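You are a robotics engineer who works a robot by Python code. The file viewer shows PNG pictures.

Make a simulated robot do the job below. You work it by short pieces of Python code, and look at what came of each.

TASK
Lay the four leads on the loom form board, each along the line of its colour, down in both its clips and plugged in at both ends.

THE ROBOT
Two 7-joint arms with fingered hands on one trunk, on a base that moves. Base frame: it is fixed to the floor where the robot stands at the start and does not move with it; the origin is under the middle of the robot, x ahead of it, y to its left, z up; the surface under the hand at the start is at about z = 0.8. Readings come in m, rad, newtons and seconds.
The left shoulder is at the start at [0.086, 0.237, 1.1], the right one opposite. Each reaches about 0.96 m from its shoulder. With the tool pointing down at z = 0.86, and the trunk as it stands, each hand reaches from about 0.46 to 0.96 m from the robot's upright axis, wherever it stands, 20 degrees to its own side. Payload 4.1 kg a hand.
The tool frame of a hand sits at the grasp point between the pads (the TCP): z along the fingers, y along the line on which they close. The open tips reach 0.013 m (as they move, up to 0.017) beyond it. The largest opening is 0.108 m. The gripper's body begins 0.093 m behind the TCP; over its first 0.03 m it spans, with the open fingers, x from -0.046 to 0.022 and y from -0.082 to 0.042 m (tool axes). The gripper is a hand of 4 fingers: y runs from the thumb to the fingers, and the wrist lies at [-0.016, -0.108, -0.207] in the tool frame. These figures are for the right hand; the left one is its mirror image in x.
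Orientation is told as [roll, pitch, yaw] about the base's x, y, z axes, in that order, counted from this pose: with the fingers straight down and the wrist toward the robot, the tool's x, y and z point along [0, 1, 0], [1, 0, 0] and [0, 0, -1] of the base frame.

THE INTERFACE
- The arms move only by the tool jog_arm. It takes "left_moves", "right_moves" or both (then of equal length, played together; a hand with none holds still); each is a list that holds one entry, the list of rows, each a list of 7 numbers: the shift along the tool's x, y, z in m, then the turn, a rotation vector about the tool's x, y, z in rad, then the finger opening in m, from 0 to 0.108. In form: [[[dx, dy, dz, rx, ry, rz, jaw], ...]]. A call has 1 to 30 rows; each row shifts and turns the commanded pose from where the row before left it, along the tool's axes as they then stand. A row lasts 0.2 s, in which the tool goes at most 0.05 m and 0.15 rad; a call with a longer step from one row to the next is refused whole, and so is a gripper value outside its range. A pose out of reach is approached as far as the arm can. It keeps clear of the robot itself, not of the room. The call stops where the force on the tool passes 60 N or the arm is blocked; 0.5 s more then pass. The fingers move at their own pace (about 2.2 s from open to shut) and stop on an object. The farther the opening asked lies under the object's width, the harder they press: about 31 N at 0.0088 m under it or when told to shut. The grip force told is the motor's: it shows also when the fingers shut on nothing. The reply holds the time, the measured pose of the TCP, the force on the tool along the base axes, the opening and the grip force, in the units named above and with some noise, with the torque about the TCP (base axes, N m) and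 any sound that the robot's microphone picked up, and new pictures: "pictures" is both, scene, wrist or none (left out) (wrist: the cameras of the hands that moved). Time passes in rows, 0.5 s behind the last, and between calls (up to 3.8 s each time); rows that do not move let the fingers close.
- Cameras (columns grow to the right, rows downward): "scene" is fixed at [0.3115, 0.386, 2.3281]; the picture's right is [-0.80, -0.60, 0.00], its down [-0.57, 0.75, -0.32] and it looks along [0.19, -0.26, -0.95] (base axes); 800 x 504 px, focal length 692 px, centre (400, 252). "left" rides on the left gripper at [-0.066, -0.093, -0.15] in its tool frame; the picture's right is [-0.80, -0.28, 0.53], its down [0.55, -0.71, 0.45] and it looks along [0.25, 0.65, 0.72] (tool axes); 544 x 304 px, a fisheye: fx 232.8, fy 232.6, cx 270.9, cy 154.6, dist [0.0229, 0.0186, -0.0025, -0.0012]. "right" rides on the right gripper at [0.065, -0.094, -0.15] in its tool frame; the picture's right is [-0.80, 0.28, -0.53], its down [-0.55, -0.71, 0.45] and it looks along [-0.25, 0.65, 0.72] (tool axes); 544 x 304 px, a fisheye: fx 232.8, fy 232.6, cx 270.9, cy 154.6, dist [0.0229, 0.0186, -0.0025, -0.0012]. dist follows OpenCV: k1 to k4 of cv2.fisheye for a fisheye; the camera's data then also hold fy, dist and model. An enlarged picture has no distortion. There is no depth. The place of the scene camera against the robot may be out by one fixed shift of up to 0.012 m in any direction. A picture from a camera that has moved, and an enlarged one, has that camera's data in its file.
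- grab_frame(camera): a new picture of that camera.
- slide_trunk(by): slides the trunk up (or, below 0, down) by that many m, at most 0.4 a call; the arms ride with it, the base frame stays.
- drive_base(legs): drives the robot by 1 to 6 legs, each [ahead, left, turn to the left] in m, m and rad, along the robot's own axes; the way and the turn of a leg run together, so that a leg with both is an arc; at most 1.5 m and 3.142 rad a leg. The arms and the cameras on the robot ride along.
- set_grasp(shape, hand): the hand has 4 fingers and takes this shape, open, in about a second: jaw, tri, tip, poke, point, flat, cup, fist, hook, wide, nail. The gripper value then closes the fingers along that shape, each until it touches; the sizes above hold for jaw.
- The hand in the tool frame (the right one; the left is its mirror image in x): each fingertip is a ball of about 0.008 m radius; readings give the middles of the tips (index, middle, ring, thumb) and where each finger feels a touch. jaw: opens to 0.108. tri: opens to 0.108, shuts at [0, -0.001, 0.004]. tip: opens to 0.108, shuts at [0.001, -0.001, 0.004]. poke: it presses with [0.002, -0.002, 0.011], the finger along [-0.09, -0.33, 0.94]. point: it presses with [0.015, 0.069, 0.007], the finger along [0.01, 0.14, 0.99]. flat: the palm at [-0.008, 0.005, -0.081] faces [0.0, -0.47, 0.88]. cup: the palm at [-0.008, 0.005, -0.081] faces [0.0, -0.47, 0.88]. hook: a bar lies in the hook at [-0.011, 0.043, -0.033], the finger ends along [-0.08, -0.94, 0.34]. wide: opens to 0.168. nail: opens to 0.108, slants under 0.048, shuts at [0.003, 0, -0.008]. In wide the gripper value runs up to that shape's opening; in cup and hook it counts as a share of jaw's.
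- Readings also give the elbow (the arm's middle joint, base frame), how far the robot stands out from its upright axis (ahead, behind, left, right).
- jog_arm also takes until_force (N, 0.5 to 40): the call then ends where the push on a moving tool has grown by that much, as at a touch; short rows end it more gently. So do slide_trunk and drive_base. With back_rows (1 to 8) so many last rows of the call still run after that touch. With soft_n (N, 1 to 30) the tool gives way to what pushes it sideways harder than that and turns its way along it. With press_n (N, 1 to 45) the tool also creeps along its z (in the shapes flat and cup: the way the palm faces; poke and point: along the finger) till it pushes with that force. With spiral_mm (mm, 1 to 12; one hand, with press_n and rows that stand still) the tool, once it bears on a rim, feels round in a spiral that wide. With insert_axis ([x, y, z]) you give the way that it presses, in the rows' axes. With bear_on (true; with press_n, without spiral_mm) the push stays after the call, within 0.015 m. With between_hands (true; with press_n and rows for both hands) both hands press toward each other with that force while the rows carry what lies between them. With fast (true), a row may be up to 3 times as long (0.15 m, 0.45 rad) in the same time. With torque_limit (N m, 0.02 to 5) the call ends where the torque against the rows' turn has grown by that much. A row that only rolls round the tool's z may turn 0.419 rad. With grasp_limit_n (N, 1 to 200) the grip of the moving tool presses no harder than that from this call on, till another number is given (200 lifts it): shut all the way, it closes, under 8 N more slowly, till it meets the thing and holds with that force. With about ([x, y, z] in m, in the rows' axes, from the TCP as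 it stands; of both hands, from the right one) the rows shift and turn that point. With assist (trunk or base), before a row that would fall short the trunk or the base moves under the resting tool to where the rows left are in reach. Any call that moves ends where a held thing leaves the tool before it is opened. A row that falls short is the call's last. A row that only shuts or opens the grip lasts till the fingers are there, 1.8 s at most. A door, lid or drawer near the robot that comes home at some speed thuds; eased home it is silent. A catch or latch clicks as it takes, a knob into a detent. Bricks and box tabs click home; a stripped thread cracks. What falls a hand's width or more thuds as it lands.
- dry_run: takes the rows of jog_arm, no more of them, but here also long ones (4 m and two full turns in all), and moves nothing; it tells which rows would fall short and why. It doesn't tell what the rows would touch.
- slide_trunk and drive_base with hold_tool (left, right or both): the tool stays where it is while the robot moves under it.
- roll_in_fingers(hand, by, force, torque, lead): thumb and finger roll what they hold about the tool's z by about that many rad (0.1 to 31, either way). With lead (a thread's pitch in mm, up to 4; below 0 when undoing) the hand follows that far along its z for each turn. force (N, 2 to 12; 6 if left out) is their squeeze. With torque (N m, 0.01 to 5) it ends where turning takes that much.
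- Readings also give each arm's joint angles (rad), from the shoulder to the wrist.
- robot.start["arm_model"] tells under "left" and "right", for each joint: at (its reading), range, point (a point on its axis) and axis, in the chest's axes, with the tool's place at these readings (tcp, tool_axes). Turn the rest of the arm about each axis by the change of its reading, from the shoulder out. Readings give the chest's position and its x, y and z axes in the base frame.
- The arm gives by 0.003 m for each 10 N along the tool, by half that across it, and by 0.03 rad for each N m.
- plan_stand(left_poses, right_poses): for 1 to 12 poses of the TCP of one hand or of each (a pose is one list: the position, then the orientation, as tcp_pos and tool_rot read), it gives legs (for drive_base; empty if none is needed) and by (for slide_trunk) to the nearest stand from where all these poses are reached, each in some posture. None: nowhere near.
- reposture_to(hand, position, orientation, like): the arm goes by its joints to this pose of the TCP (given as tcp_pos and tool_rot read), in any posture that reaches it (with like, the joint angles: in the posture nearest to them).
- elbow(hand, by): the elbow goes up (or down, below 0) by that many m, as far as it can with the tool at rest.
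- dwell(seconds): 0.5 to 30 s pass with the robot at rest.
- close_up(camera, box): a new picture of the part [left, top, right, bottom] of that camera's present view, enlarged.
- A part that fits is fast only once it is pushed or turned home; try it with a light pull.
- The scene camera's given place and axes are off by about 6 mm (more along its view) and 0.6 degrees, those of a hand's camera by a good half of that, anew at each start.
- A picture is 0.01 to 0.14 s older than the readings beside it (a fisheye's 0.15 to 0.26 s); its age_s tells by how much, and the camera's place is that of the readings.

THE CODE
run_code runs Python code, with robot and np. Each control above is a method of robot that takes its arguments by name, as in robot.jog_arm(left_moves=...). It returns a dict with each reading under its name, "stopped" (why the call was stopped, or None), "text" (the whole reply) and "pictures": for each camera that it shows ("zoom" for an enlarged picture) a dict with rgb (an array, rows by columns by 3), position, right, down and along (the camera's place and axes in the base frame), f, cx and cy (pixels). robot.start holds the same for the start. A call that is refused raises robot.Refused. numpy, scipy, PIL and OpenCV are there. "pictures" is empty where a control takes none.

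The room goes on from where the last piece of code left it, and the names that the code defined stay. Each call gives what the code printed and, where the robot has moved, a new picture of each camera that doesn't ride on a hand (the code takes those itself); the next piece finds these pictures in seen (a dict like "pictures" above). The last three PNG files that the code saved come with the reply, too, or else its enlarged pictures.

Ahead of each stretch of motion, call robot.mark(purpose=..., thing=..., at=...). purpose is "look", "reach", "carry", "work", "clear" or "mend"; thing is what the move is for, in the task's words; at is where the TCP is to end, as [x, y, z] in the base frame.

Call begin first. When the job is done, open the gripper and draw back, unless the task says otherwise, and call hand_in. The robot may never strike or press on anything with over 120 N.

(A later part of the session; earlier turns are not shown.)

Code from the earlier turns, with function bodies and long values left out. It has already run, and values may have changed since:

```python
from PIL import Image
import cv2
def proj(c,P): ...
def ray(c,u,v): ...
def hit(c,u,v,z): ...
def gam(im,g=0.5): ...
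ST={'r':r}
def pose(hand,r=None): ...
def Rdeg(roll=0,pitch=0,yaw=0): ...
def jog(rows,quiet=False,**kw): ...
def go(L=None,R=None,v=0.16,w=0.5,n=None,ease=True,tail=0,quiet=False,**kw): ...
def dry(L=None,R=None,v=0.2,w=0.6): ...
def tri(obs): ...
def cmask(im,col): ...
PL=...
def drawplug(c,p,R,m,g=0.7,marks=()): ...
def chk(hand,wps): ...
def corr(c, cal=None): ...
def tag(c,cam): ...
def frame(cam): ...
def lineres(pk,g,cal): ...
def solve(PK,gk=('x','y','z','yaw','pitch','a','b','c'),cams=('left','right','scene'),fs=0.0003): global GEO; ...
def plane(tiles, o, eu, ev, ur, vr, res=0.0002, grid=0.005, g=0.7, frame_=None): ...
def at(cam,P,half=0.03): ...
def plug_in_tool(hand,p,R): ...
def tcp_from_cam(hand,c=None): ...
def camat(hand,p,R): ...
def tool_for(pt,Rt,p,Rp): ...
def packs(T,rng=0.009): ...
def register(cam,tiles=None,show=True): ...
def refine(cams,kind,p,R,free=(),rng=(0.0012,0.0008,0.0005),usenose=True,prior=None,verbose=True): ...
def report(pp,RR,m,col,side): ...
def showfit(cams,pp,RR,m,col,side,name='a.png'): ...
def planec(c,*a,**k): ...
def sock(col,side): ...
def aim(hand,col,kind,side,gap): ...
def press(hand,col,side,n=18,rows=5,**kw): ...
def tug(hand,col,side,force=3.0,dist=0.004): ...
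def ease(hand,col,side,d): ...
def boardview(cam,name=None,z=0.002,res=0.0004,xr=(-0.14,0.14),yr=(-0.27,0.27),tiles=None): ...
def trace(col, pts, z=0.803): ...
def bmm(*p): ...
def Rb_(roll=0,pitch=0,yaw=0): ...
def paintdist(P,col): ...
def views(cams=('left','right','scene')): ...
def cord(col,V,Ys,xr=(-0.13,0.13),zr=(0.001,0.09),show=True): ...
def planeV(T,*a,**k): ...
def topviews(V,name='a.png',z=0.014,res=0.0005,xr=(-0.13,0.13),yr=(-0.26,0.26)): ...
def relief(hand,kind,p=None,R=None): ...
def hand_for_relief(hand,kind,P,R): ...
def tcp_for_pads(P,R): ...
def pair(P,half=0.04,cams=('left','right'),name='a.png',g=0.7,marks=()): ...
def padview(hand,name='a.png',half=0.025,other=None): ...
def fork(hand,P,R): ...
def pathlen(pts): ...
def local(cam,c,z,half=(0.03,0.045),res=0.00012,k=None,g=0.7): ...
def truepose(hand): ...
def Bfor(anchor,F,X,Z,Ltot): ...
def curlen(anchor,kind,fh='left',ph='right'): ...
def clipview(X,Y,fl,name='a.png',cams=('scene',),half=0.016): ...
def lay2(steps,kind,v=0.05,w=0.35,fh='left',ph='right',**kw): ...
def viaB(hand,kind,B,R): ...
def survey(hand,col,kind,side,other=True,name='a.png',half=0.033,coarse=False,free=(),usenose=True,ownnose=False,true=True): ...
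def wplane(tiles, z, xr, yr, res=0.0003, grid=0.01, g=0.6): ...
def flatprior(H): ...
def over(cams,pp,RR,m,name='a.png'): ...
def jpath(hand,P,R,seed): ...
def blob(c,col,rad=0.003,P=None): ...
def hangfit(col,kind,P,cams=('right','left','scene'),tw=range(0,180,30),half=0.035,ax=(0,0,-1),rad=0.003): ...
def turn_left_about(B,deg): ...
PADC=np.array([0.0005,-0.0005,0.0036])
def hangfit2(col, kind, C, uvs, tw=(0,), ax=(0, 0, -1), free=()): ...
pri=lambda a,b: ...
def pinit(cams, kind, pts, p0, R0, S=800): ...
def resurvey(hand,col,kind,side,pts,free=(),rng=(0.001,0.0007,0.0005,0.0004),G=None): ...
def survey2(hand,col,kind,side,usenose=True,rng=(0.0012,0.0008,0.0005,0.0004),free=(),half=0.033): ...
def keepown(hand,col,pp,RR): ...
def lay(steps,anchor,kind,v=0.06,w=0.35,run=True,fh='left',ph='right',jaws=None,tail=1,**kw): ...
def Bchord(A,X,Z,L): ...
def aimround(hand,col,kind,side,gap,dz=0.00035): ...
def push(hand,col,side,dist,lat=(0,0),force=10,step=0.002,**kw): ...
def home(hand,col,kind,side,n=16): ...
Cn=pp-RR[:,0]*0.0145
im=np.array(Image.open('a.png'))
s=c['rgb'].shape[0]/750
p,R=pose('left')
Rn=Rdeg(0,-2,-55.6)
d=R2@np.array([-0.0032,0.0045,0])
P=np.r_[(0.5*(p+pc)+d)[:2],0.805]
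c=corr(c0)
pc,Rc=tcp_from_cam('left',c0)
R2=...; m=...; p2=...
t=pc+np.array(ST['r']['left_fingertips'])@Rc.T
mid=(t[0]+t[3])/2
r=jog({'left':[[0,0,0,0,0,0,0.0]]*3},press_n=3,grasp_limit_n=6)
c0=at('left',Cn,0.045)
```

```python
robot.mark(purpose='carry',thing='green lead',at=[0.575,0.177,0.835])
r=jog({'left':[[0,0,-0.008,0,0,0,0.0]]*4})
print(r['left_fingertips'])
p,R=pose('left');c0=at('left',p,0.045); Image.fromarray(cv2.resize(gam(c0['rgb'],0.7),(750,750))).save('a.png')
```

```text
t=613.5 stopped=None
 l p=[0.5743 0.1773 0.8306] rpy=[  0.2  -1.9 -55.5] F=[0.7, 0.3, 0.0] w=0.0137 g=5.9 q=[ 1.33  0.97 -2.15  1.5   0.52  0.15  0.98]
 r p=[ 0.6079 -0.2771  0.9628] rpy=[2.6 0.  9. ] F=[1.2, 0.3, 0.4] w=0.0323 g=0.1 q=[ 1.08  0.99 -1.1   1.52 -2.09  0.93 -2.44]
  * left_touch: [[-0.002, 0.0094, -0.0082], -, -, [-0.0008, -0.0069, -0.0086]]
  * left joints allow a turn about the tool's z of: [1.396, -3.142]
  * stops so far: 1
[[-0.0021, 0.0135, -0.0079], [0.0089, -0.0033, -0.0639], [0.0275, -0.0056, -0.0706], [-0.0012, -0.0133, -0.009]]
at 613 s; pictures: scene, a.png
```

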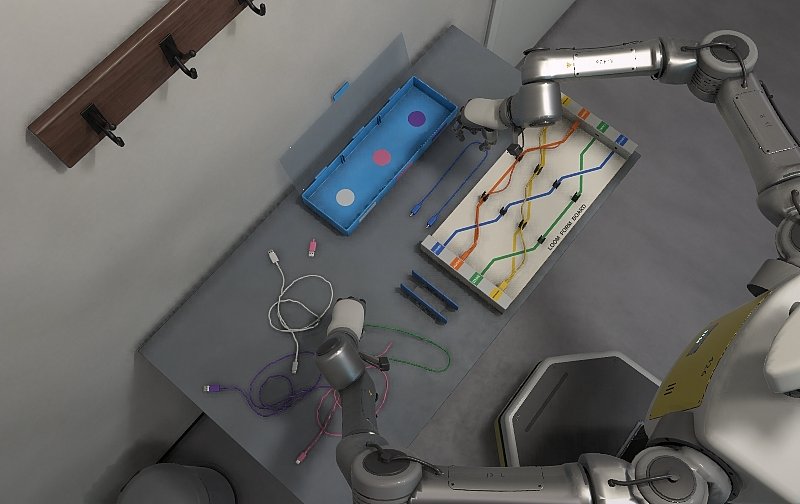

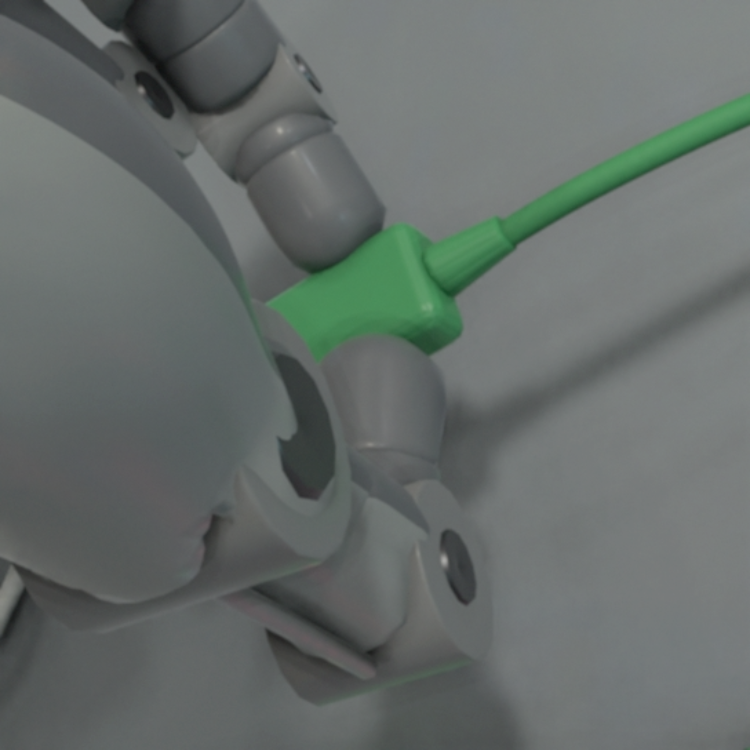

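```python
p,R=pose('left'); K=p+R@[0,-0.025,-0.015]
print(proj(frame('right'),K))
pair(K,0.05,('left','right'),'a.png',g=0.6)
f=frame('right'); Image.fromarray(cv2.resize(gam(f['rgb'],0.7),None,fx=2.5,fy=2.5,interpolation=cv2.INTER_CUBIC)).save('c.png')
```

```text
[-1.12089249 45.92263976]
at 613 s; pictures: a.png, c.png
```

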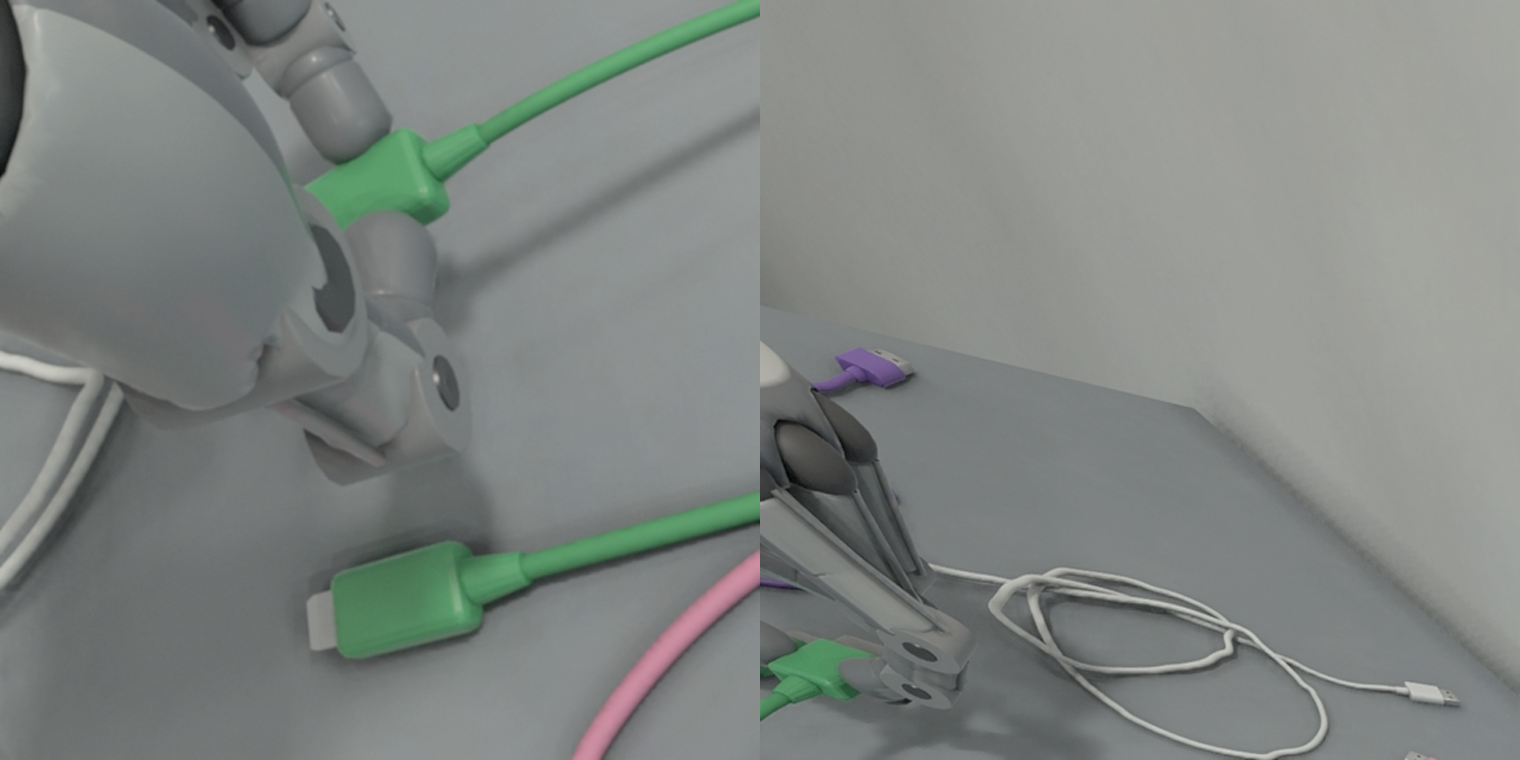

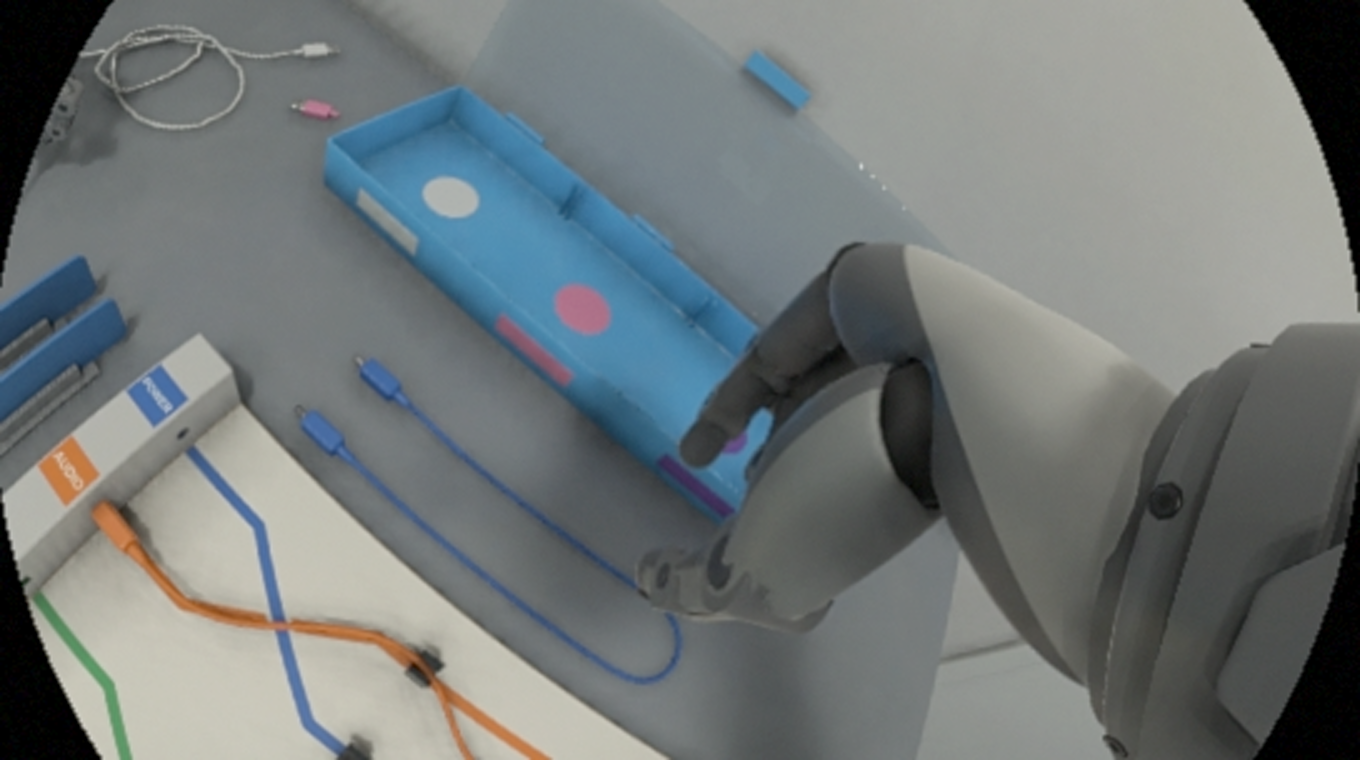

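```python
robot.mark(purpose='carry',thing='green lead',at=[0.50,0.125,1.17])
r=go(L=[((0.555,0.16,0.93),Rdeg(0,0,-55),0.0),((0.52,0.14,1.05),Rdeg(0,0,-50),0.0),((0.50,0.125,1.17),Rdeg(0,0,-42),0.0)],v=0.12)
z=at('scene',np.array([0.5,0.15,0.85]),0.2); Image.fromarray(gam(z['rgb'],0.8)).save('b.png')
f=frame('left'); Image.fromarray(cv2.resize(gam(f['rgb'],0.7),None,fx=2.5,fy=2.5,interpolation=cv2.INTER_CUBIC)).save('c.png')
```

```text
t=617.9 stopped=None
 l p=[0.5005 0.126  1.1717] rpy=[ -0.3  -0.1 -42.6] F=[0.3, 0.9, 0.0] w=0.0131 g=5.3 q=[ 2.36  1.2  -2.46  2.21  1.59 -0.27  0.59]
 r p=[ 0.608  -0.2774  0.9626] rpy=[2.6 0.  9. ] F=[-0.3, -0.1, 0.0] w=0.0323 g=0.1 q=[ 1.08  0.99 -1.1   1.52 -2.09  0.93 -2.44]
  * left_touch: [[-0.0018, 0.0094, -0.0081], -, -, [-0.0004, -0.0072, -0.0093]]
  * left joints allow a turn about the tool's z of: [0.0, 0.0]
  * stops so far: 1
at 618 s; pictures: scene, b.png, c.png
```

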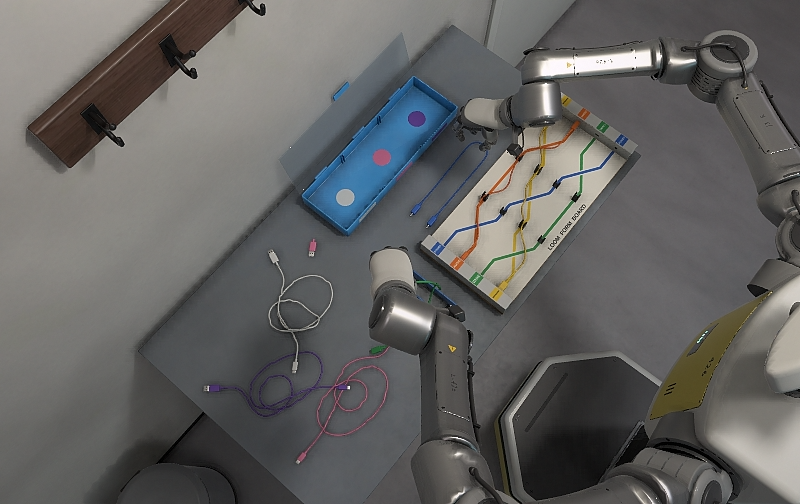

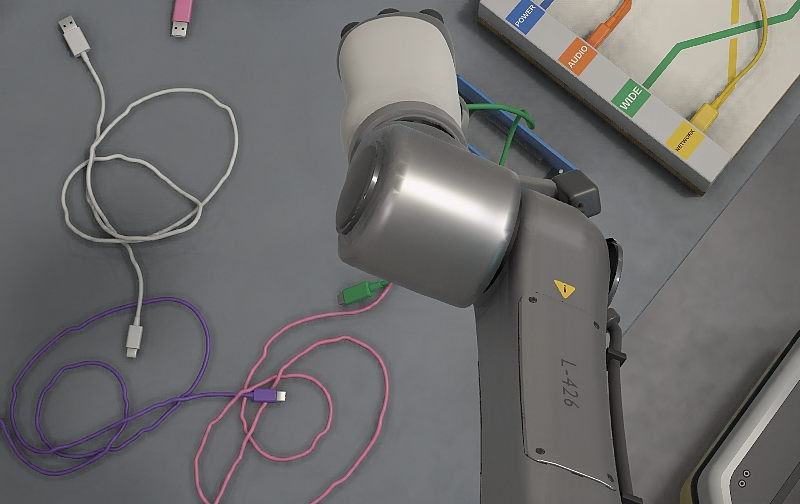

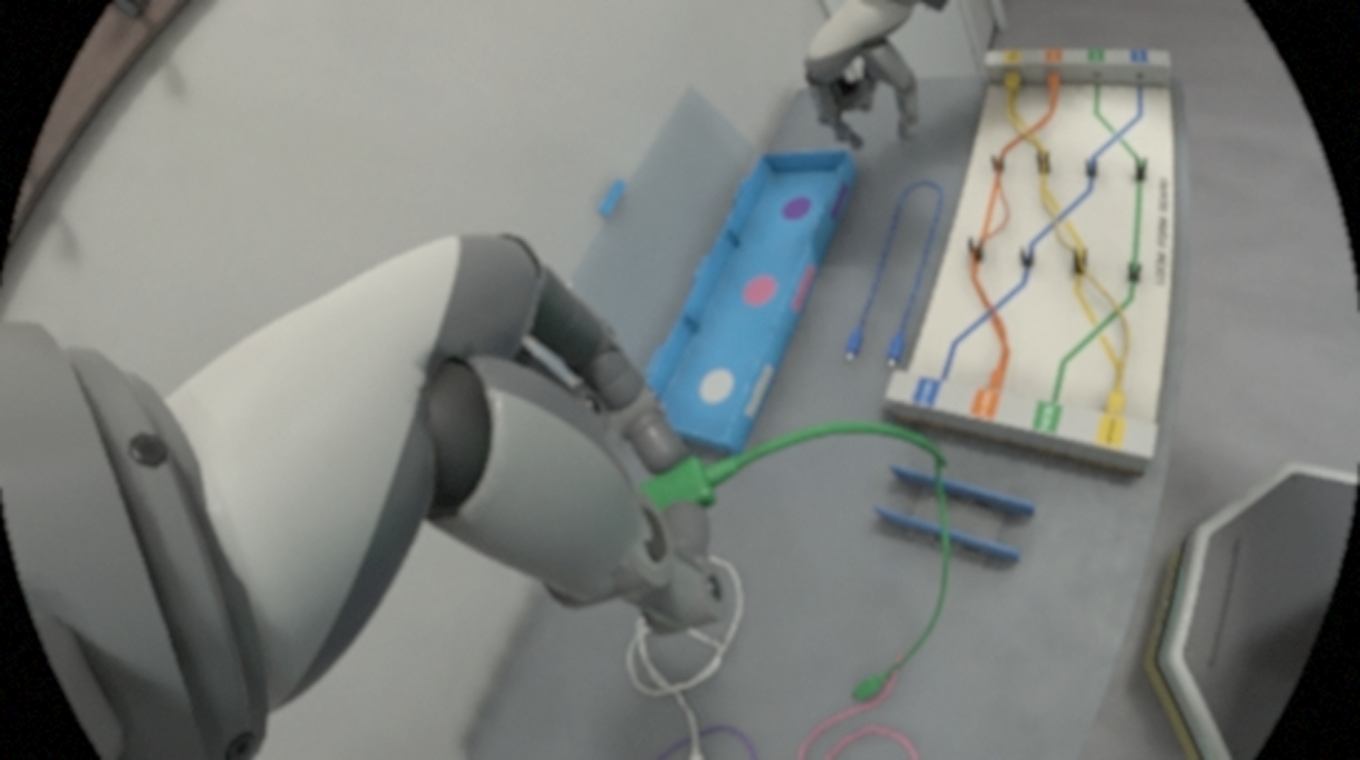

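```python
f=corr(frame('left')); P=hit(f,880/2.5,683/2.5,0.805); print(P)
pair(P,0.06,('left','scene'),'a.png',g=0.7)
W=[((0.51,0.115,1.30),Rdeg(0,0,-25),0.0),((0.54,0.16,1.45),Rdeg(0,0,-8),0.0)]
dry(L=W); chk('left',W)
```

```text
[0.50299765 0.18008615 0.805     ]
every row is in reach
left fingertips at the last pose, as now bent (base frame): [[0.554, 0.157, 1.457], [0.538, 0.17, 1.513], [0.539, 0.188, 1.52], [0.526, 0.161, 1.458]]
left min elbow z 1.558 max err 0.0001 min margin 0.12 q [ 2.7   1.11 -2.29  1.71  2.13 -0.96  0.67]
at 618 s; pictures: scene, a.png
```

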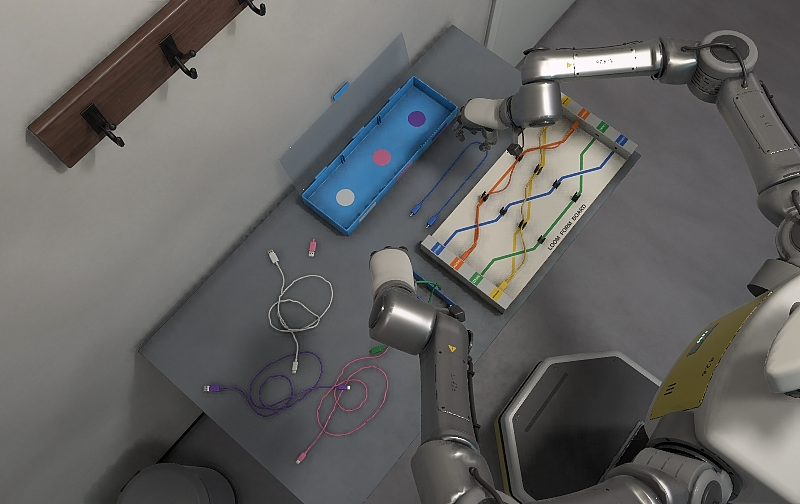

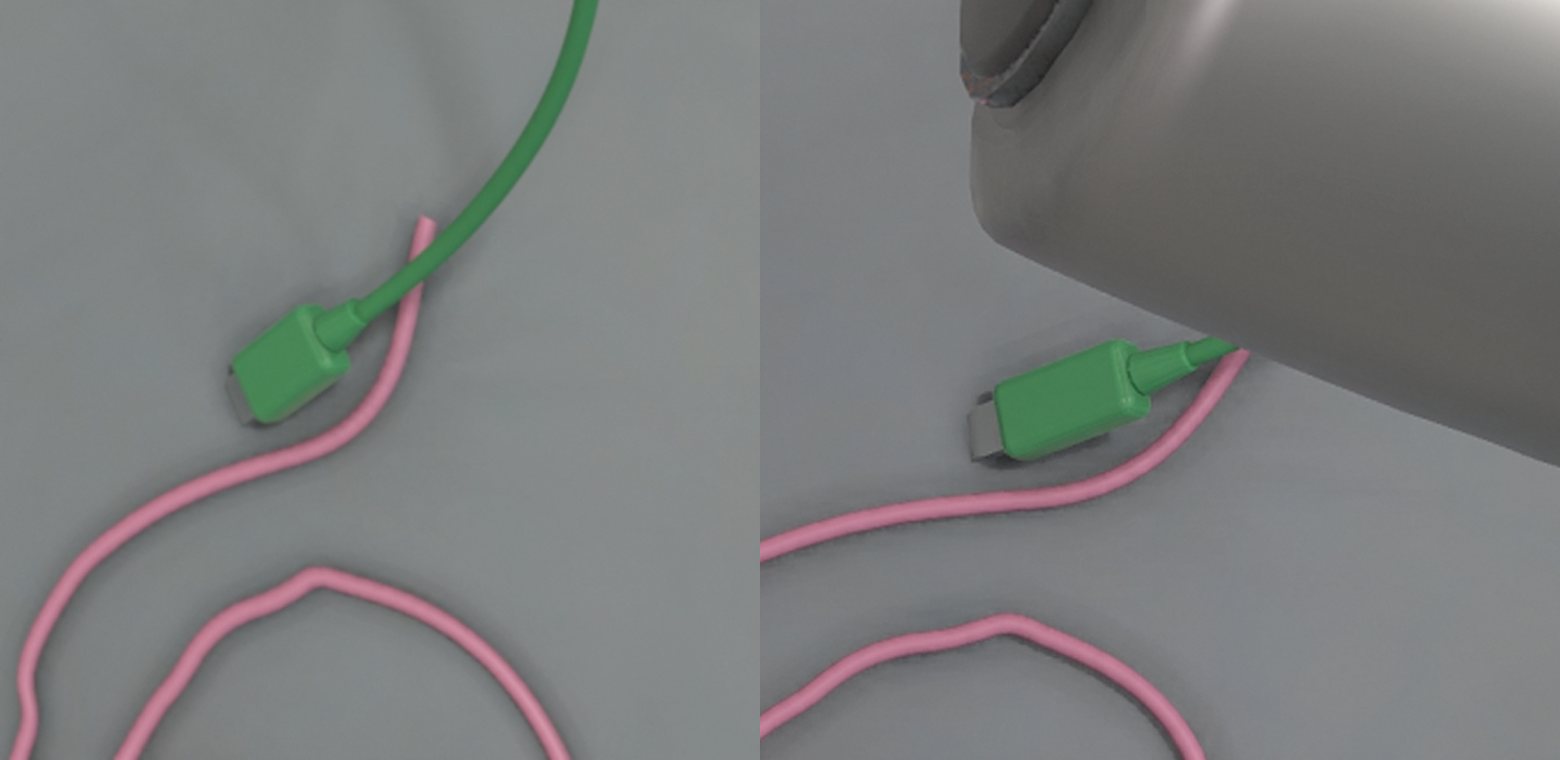

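```python
WL=[((0.51,0.14,1.31),Rdeg(0,0,-25),0.0),((0.545,0.20,1.47),Rdeg(0,0,-5),0.0)]
WR=[((0.58,-0.18,0.985),Rdeg(30,0,6),0.03),((0.545,-0.04,0.97),Rdeg(68,0,2),0.03)]
dry(L=WL,R=WR); chk('left',WL); chk('right',WR)
chk('right',WR+[((0.535,0.04,0.92),Rdeg(70,0,2)),((0.535,0.11,0.895),Rdeg(70,0,2))])
```

```text
every row is in reach
left fingertips at the last pose, as now bent (base frame): [[0.559, 0.197, 1.477], [0.543, 0.21, 1.533], [0.542, 0.228, 1.54], [0.531, 0.201, 1.478]]
right fingertips at the last pose, as now bent (base frame): [[0.569, -0.034, 0.968], [0.542, -0.09, 0.981], [0.538, -0.105, 0.967], [0.518, -0.038, 0.967]]
left min elbow z 1.558 max err 0.0001 min margin 0.12 q [ 2.7   1.14 -2.31  1.63  2.14 -1.03  0.62]
right min elbow z 1.046 max err 0.0001 min margin 0.50 q [ 0.65  0.64 -0.88  1.48 -1.58  0.26 -2.5 ]
right min elbow z 0.993 max err 0.0001 min margin 0.32 q [ 0.65  0.26 -0.96  1.16 -1.57  0.11 -2.68]
at 618 s; pictures: scene
```

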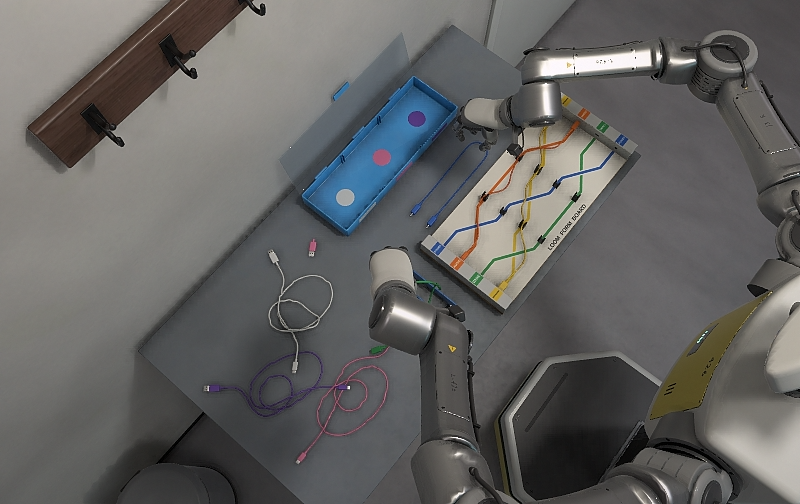

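```python
robot.mark(purpose='reach',thing='green lead, small plug',at=[0.545,-0.04,0.97])
r=go(L=WL,R=WR,v=0.13,w=0.45,tail=2)
f=frame('right'); Image.fromarray(cv2.resize(gam(f['rgb'],0.7),None,fx=2.5,fy=2.5,interpolation=cv2.INTER_CUBIC)).save('b.png')
f=frame('left'); Image.fromarray(cv2.resize(gam(f['rgb'],0.7),None,fx=2.5,fy=2.5,interpolation=cv2.INTER_CUBIC)).save('c.png')
```

```text
t=622.5 stopped=None
 l p=[0.5454 0.2002 1.4685] rpy=[-0.1  0.1 -5. ] F=[0.0, -0.9, -0.3] w=0.0137 g=6.1 q=[ 2.56  1.24 -2.06  1.67  1.98 -1.16  0.72]
 r p=[ 0.5451 -0.0404  0.9705] rpy=[68.1 -0.1  1.9] F=[0.7, 0.1, -0.5] w=0.0297 g=0.1 q=[ 0.65  0.65 -0.88  1.49 -1.6   0.25 -2.47]
  * left_touch: [[-0.002, 0.0089, -0.008], -, -, [-0.0015, -0.0076, -0.0091]]
  * left joints allow a turn about the tool's z of: [1.745, -1.92]
  * right joints allow a turn about the tool's z of: [0.0, 0.0]
  * stops so far: 1
at 624 s; pictures: scene, b.png, c.png
```

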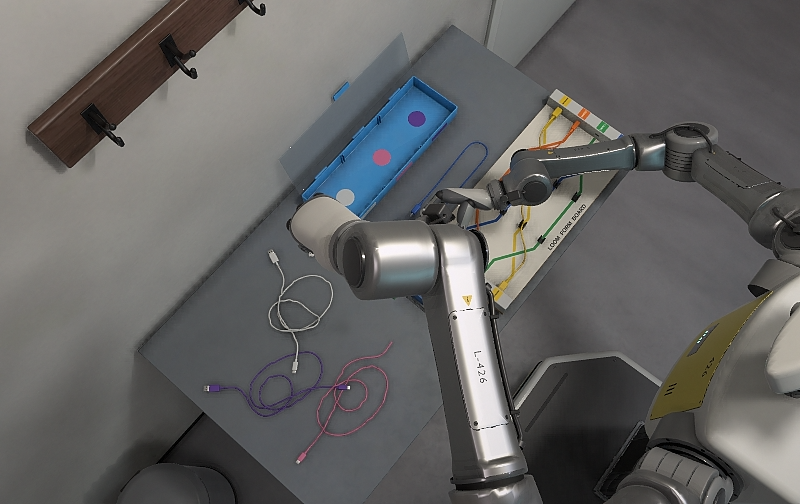

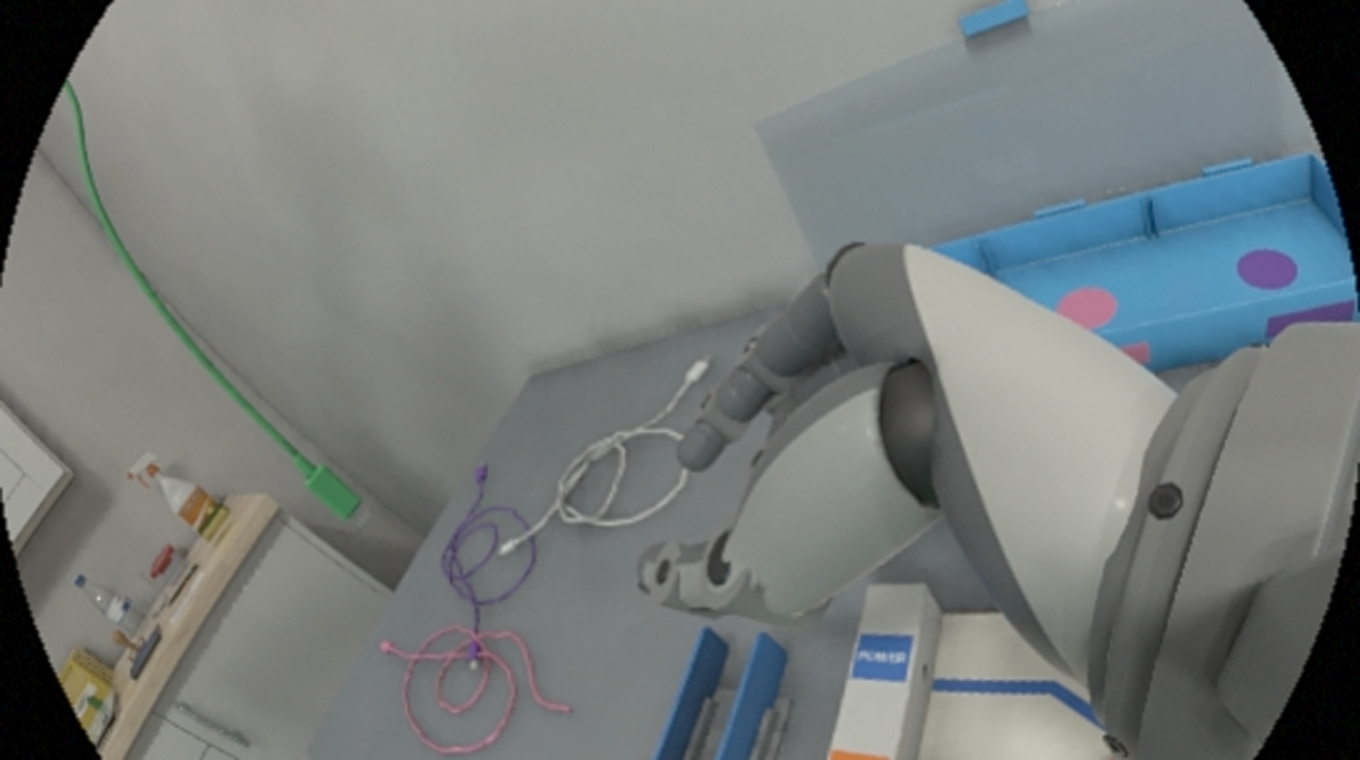

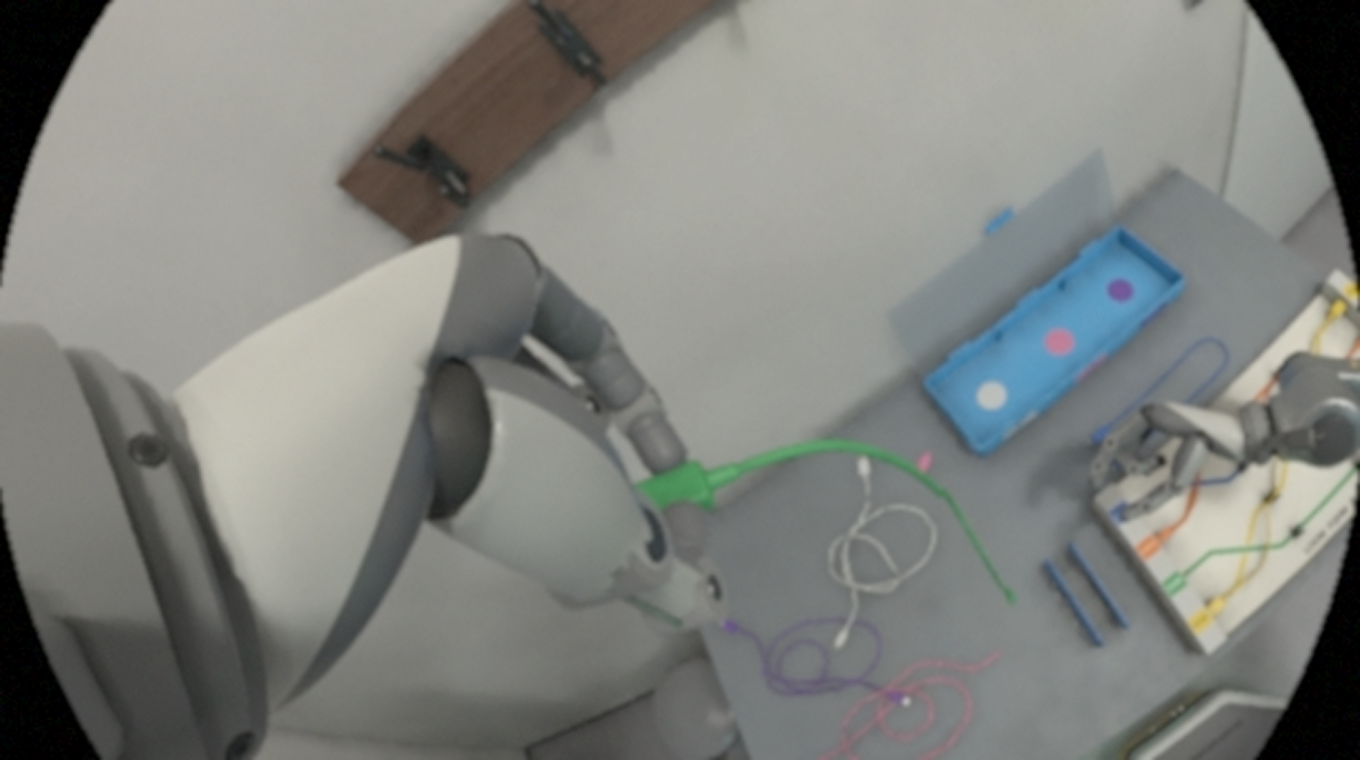

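```python
fr=corr(frame('right')); fl=corr(frame('left'))
P,e=tri([(fr,333/2.5,492/2.5),(fl,1011/2.5,597/2.5)]); print(P,e)
pp,RR,C=hangfit('green','small',P,cams=('right','left'),half=0.03)
print(proj(frame('scene'),P))
```

```text
[0.51744858 0.11217841 1.02820673] [0.0032352200523614104, 0.003235220052361462]
centre [0.5268 0.1212 1.0295] [0.0015 0.0015]
front [0.5252 0.1211 1.0129] axis [-0.02  -0.022 -1.   ] width [-0.986  0.165  0.016] twist 170.5
[396.37009153 295.26394382]
at 626 s; pictures: a.png
```

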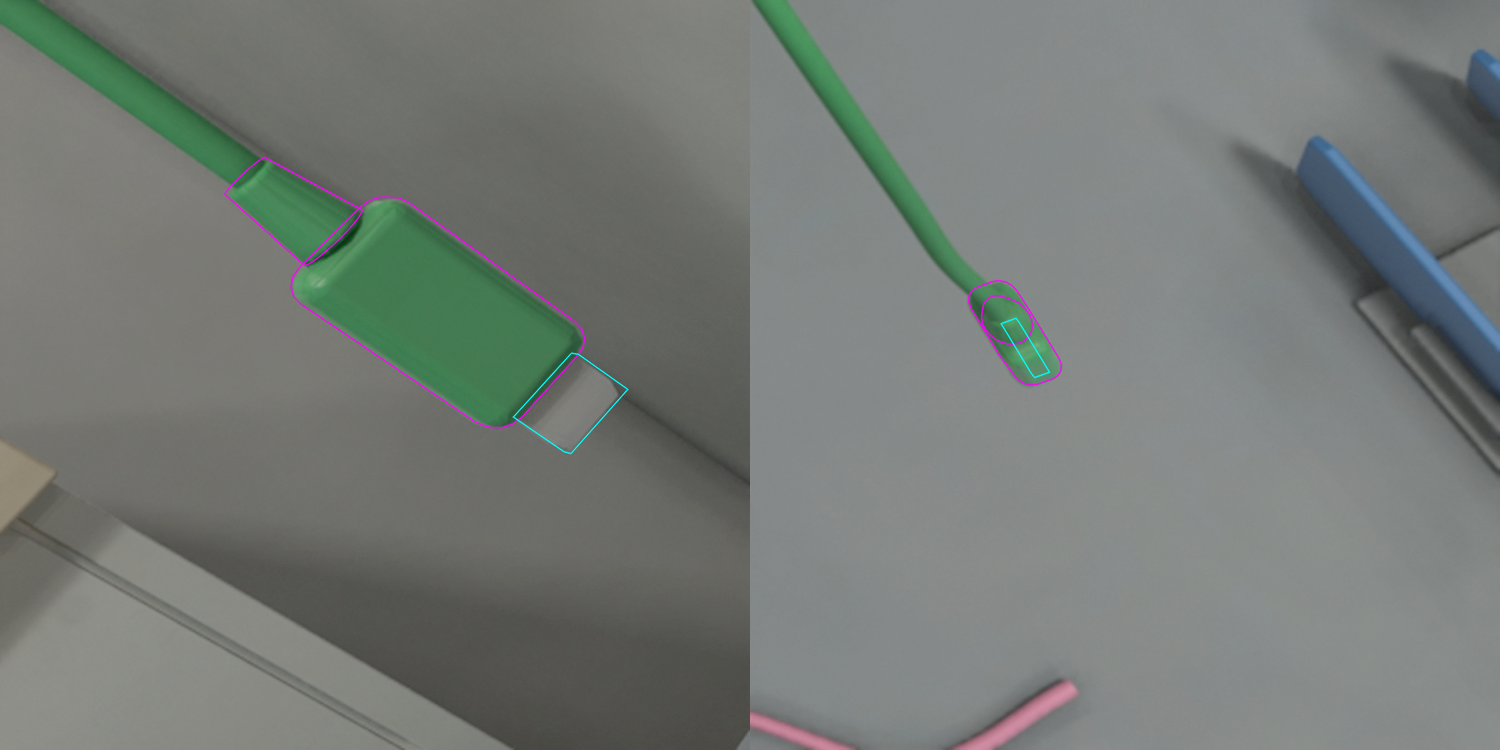

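```python
P=np.array([0.522,0.117,1.03])
for i in range(10):
    r_=robot.grab_frame(camera='left'); c=corr(tag(r_['pictures']['left'],'left'))
    u=proj(c,P); m_=cmask(c['rgb'],'green'); x0,y0=int(u[0]),int(u[1])
    c=corr(at('right',P,0.04)); b=blob(c,'green',0.003,P); d=ray(c,*b); Q=c['position']+d*((P[1]-c['position'][1])/d[1])
    print(r_.get('clock'),Q.round(4))
```

```text
None [0.5241 0.117  1.0304]
None [0.5241 0.117  1.0304]
None [0.5241 0.117  1.0304]
None [0.5241 0.117  1.0304]
None [0.5241 0.117  1.0304]
None [0.5241 0.117  1.0304]
None [0.5241 0.117  1.0304]
None [0.5241 0.117  1.0304]
None [0.5241 0.117  1.0304]
None [0.5241 0.117  1.0304]
at 626 s; pictures: 2017_zoom.png, 2020_zoom.png, 2023_zoom.png
```

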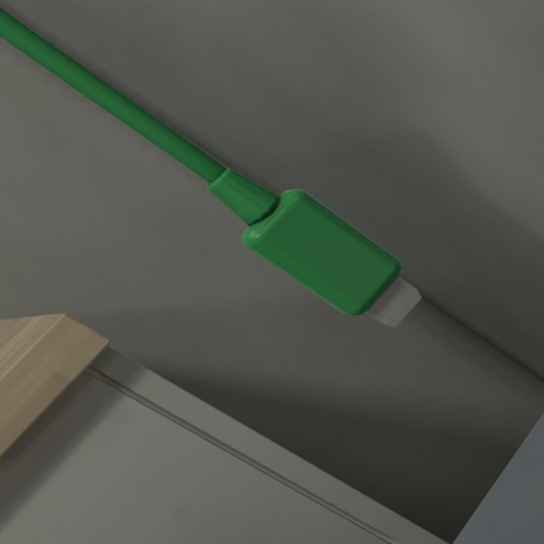

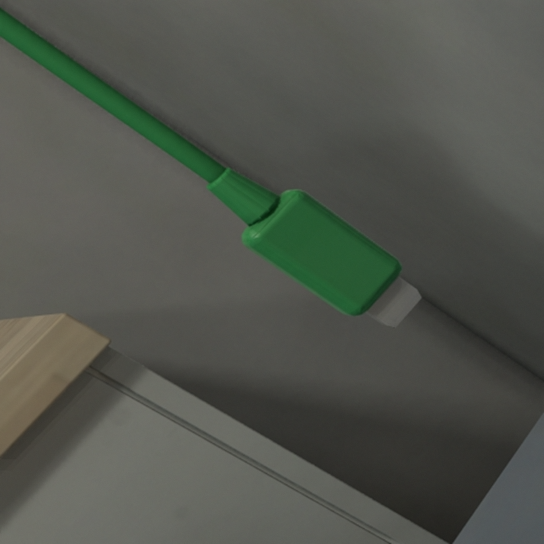

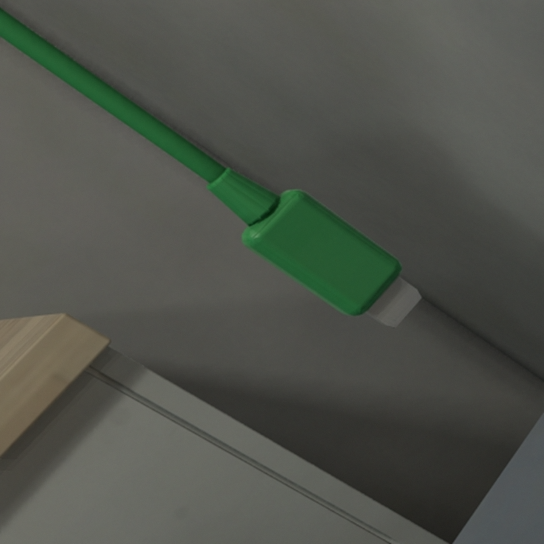

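```python
pp,RR,m=hangfit2('green','small',[corr(at(c,P,0.03)) for c in('right','left')],[(420,320),(290,345)],tw=(170,)) if False else (None,None,None)
pp,RR,C=hangfit('green','small',P,cams=('right','left'),half=0.03,tw=(160,175))
G=pp-RR[:,0]*0.0155
for yw in(-9.5,-5,0):
    Rr=Rdeg(72,0,yw); Pt=G-Rr@PADC
    W=[(Pt-Rr@[0,0,0.08],Rr),(Pt,Rr)]; chk('right',W); dry(R=W)
print(ST['r']['right_fingertips'])
```

```text
centre [0.5268 0.1212 1.0296] [0.0015 0.0015]
front [0.5251 0.1211 1.013 ] axis [-0.022 -0.028 -0.999] width [-0.974  0.224  0.016] twist 167.1
right min elbow z 0.973 max err 0.0001 min margin 0.08 q [ 0.56  0.16 -0.57  1.68 -2.78  0.68 -1.64]
every row is in reach
right fingertips at the last pose, as now bent (base frame): [[0.548, 0.12, 1.027], [0.512, 0.069, 1.036], [0.506, 0.056, 1.021], [0.501, 0.125, 1.026]]
right min elbow z 0.991 max err 0.0001 min margin 0.23 q [ 0.62  0.23 -0.62  1.62 -2.63  0.61 -1.69]
every row is in reach
right fingertips at the last pose, as now bent (base frame): [[0.548, 0.122, 1.027], [0.516, 0.068, 1.036], [0.511, 0.055, 1.021], [0.501, 0.123, 1.026]]
right min elbow z 1.014 max err 0.0001 min margin 0.43 q [ 0.7   0.3  -0.71  1.55 -2.43  0.51 -1.77]
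every row is in reach
right fingertips at the last pose, as now bent (base frame): [[0.548, 0.124, 1.027], [0.521, 0.068, 1.036], [0.517, 0.054, 1.021], [0.501, 0.121, 1.026]]
[[0.0001, 0.0226, 0.0044], [-0.0091, -0.0037, -0.0517], [-0.0272, -0.0081, -0.0604], [-0.0018, -0.0236, 0.0025]]
at 626 s; pictures: scene, a.png
```

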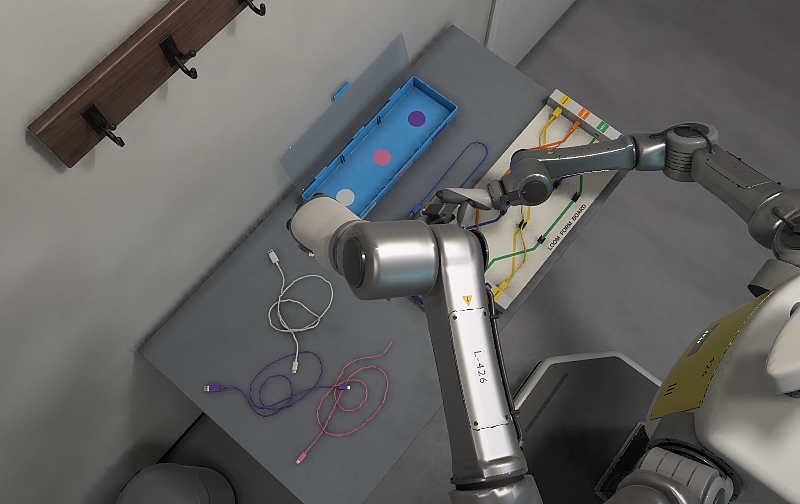

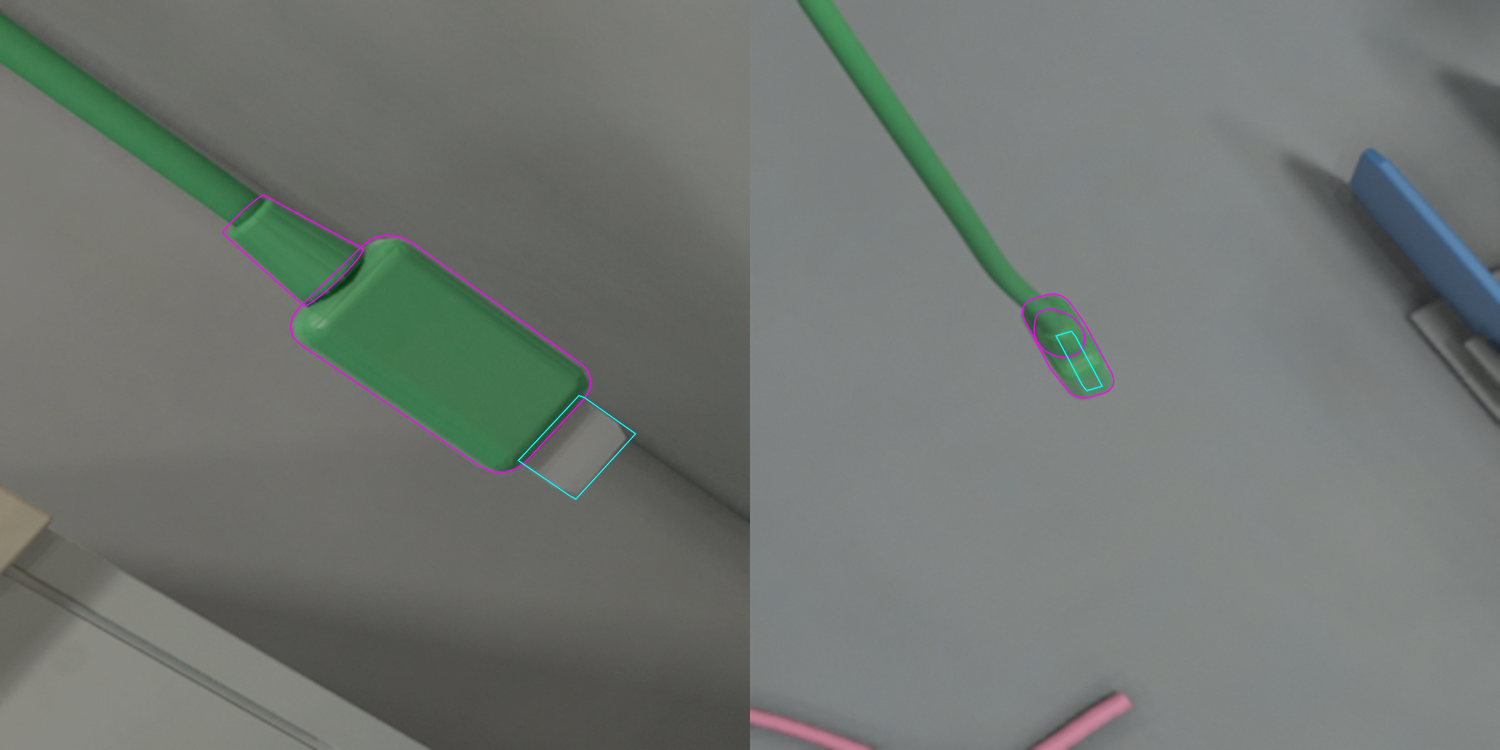

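```python
Rr=Rdeg(72,0,-2); Pt=G-Rr@PADC
robot.mark(purpose='reach',thing='green lead, small plug',at=[float(x) for x in Pt])
WL=turn_left_about(G,9)
r=go(L=WL,R=[(Pt-Rr@[0,0,0.08]+[0,0,-0.01],Rr,0.03),(Pt-Rr@[0,0,0.028],Rr,0.03)],v=0.07,w=0.2,tail=2)
```

```text
t=629.8 stopped=None
 l p=[0.5323 0.2032 1.4685] rpy=[-0.1  0.   4.2] F=[0.9, -0.2, 0.4] w=0.0143 g=6.0 q=[ 2.58  1.25 -2.04  1.72  1.9  -1.25  0.92]
 r p=[0.5229 0.0916 1.0372] rpy=[72.   0.1 -1.8] F=[0.3, -0.2, 0.2] w=0.0297 g=0.0 q=[ 0.65  0.32 -0.64  1.66 -2.47  0.6  -1.75]
  * left_touch: [[-0.003, 0.0087, -0.0075], -, -, [-0.0015, -0.0073, -0.0094]]
  * left joints allow a turn about the tool's z of: [1.92, -1.92]
  * right joints allow a turn about the tool's z of: [3.84, -2.618]
  * stops so far: 1
at 630 s; pictures: scene
```

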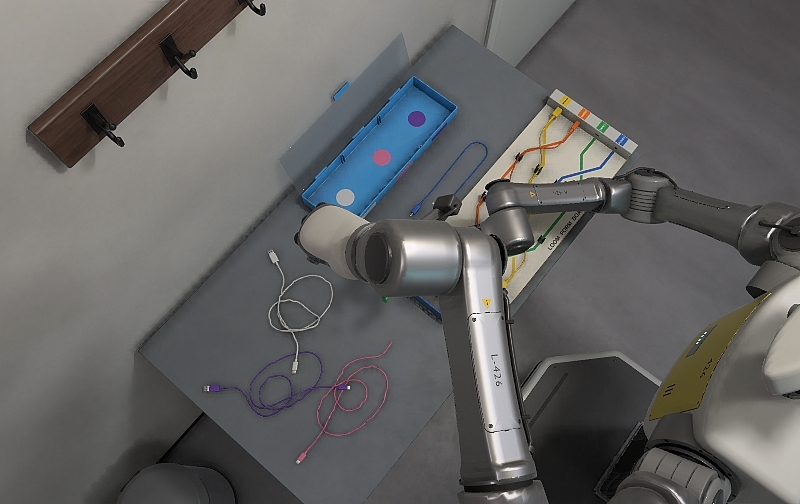

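```python
pp,RR,C=hangfit('green','small',G,cams=('right','left'),half=0.045,tw=(170,0,10))
def tipsover(C,hand,pp,RR,m,name='a.png',S=800):
    pc,Rc=tcp_from_cam(hand); t=pc+np.array(ST['r'][hand+'_fingertips'])@Rc.T; ims=[]
    for c in C:
        s=S/c['rgb'].shape[0]; d=dict(c); d['rgb']=cv2.resize(c['rgb'],None,fx=s,fy=s,interpolation=cv2.INTER_CUBIC)
        for k in('f','cx','cy'): d[k]=c[k]*s
        im=np.ascontiguousarray(drawplug(d,pp,RR,m))
        for k in(0,3):
            u=proj(d,t[k]); cv2.circle(im,(int(u[0]),int(u[1])),int(0.008*d['f']/((t[k]-d['position'])@d['along'])),(255,255,0),1)
        ims.append(im[:S,:900])
    Image.fromarray(np.hstack(ims)).save(name); print('pinch point in tool mm',(Rc.T@(pp-RR[:,0]*0.0155-pc)*1e3).round(1),'width in tool',(Rc.T@RR[:,1]).round(3),'axis in tool',(Rc.T@RR[:,0]).round(3)); return pc,Rc,t
pc,Rc,t=tipsover(C,'right',pp,RR,PL['small'])
```

```text
centre [0.53   0.1294 1.0246] [0.0015 0.0015]
front [0.5285 0.1302 1.0088] axis [-0.015  0.002 -1.   ] width [ 0.999  0.033 -0.015] twist 1.9
pinch point in tool mm [-0.8  5.  40.4] width in tool [0.004 0.998 0.063] axis in tool [-0.951 -0.016  0.309]
at 630 s; pictures: a.png
```

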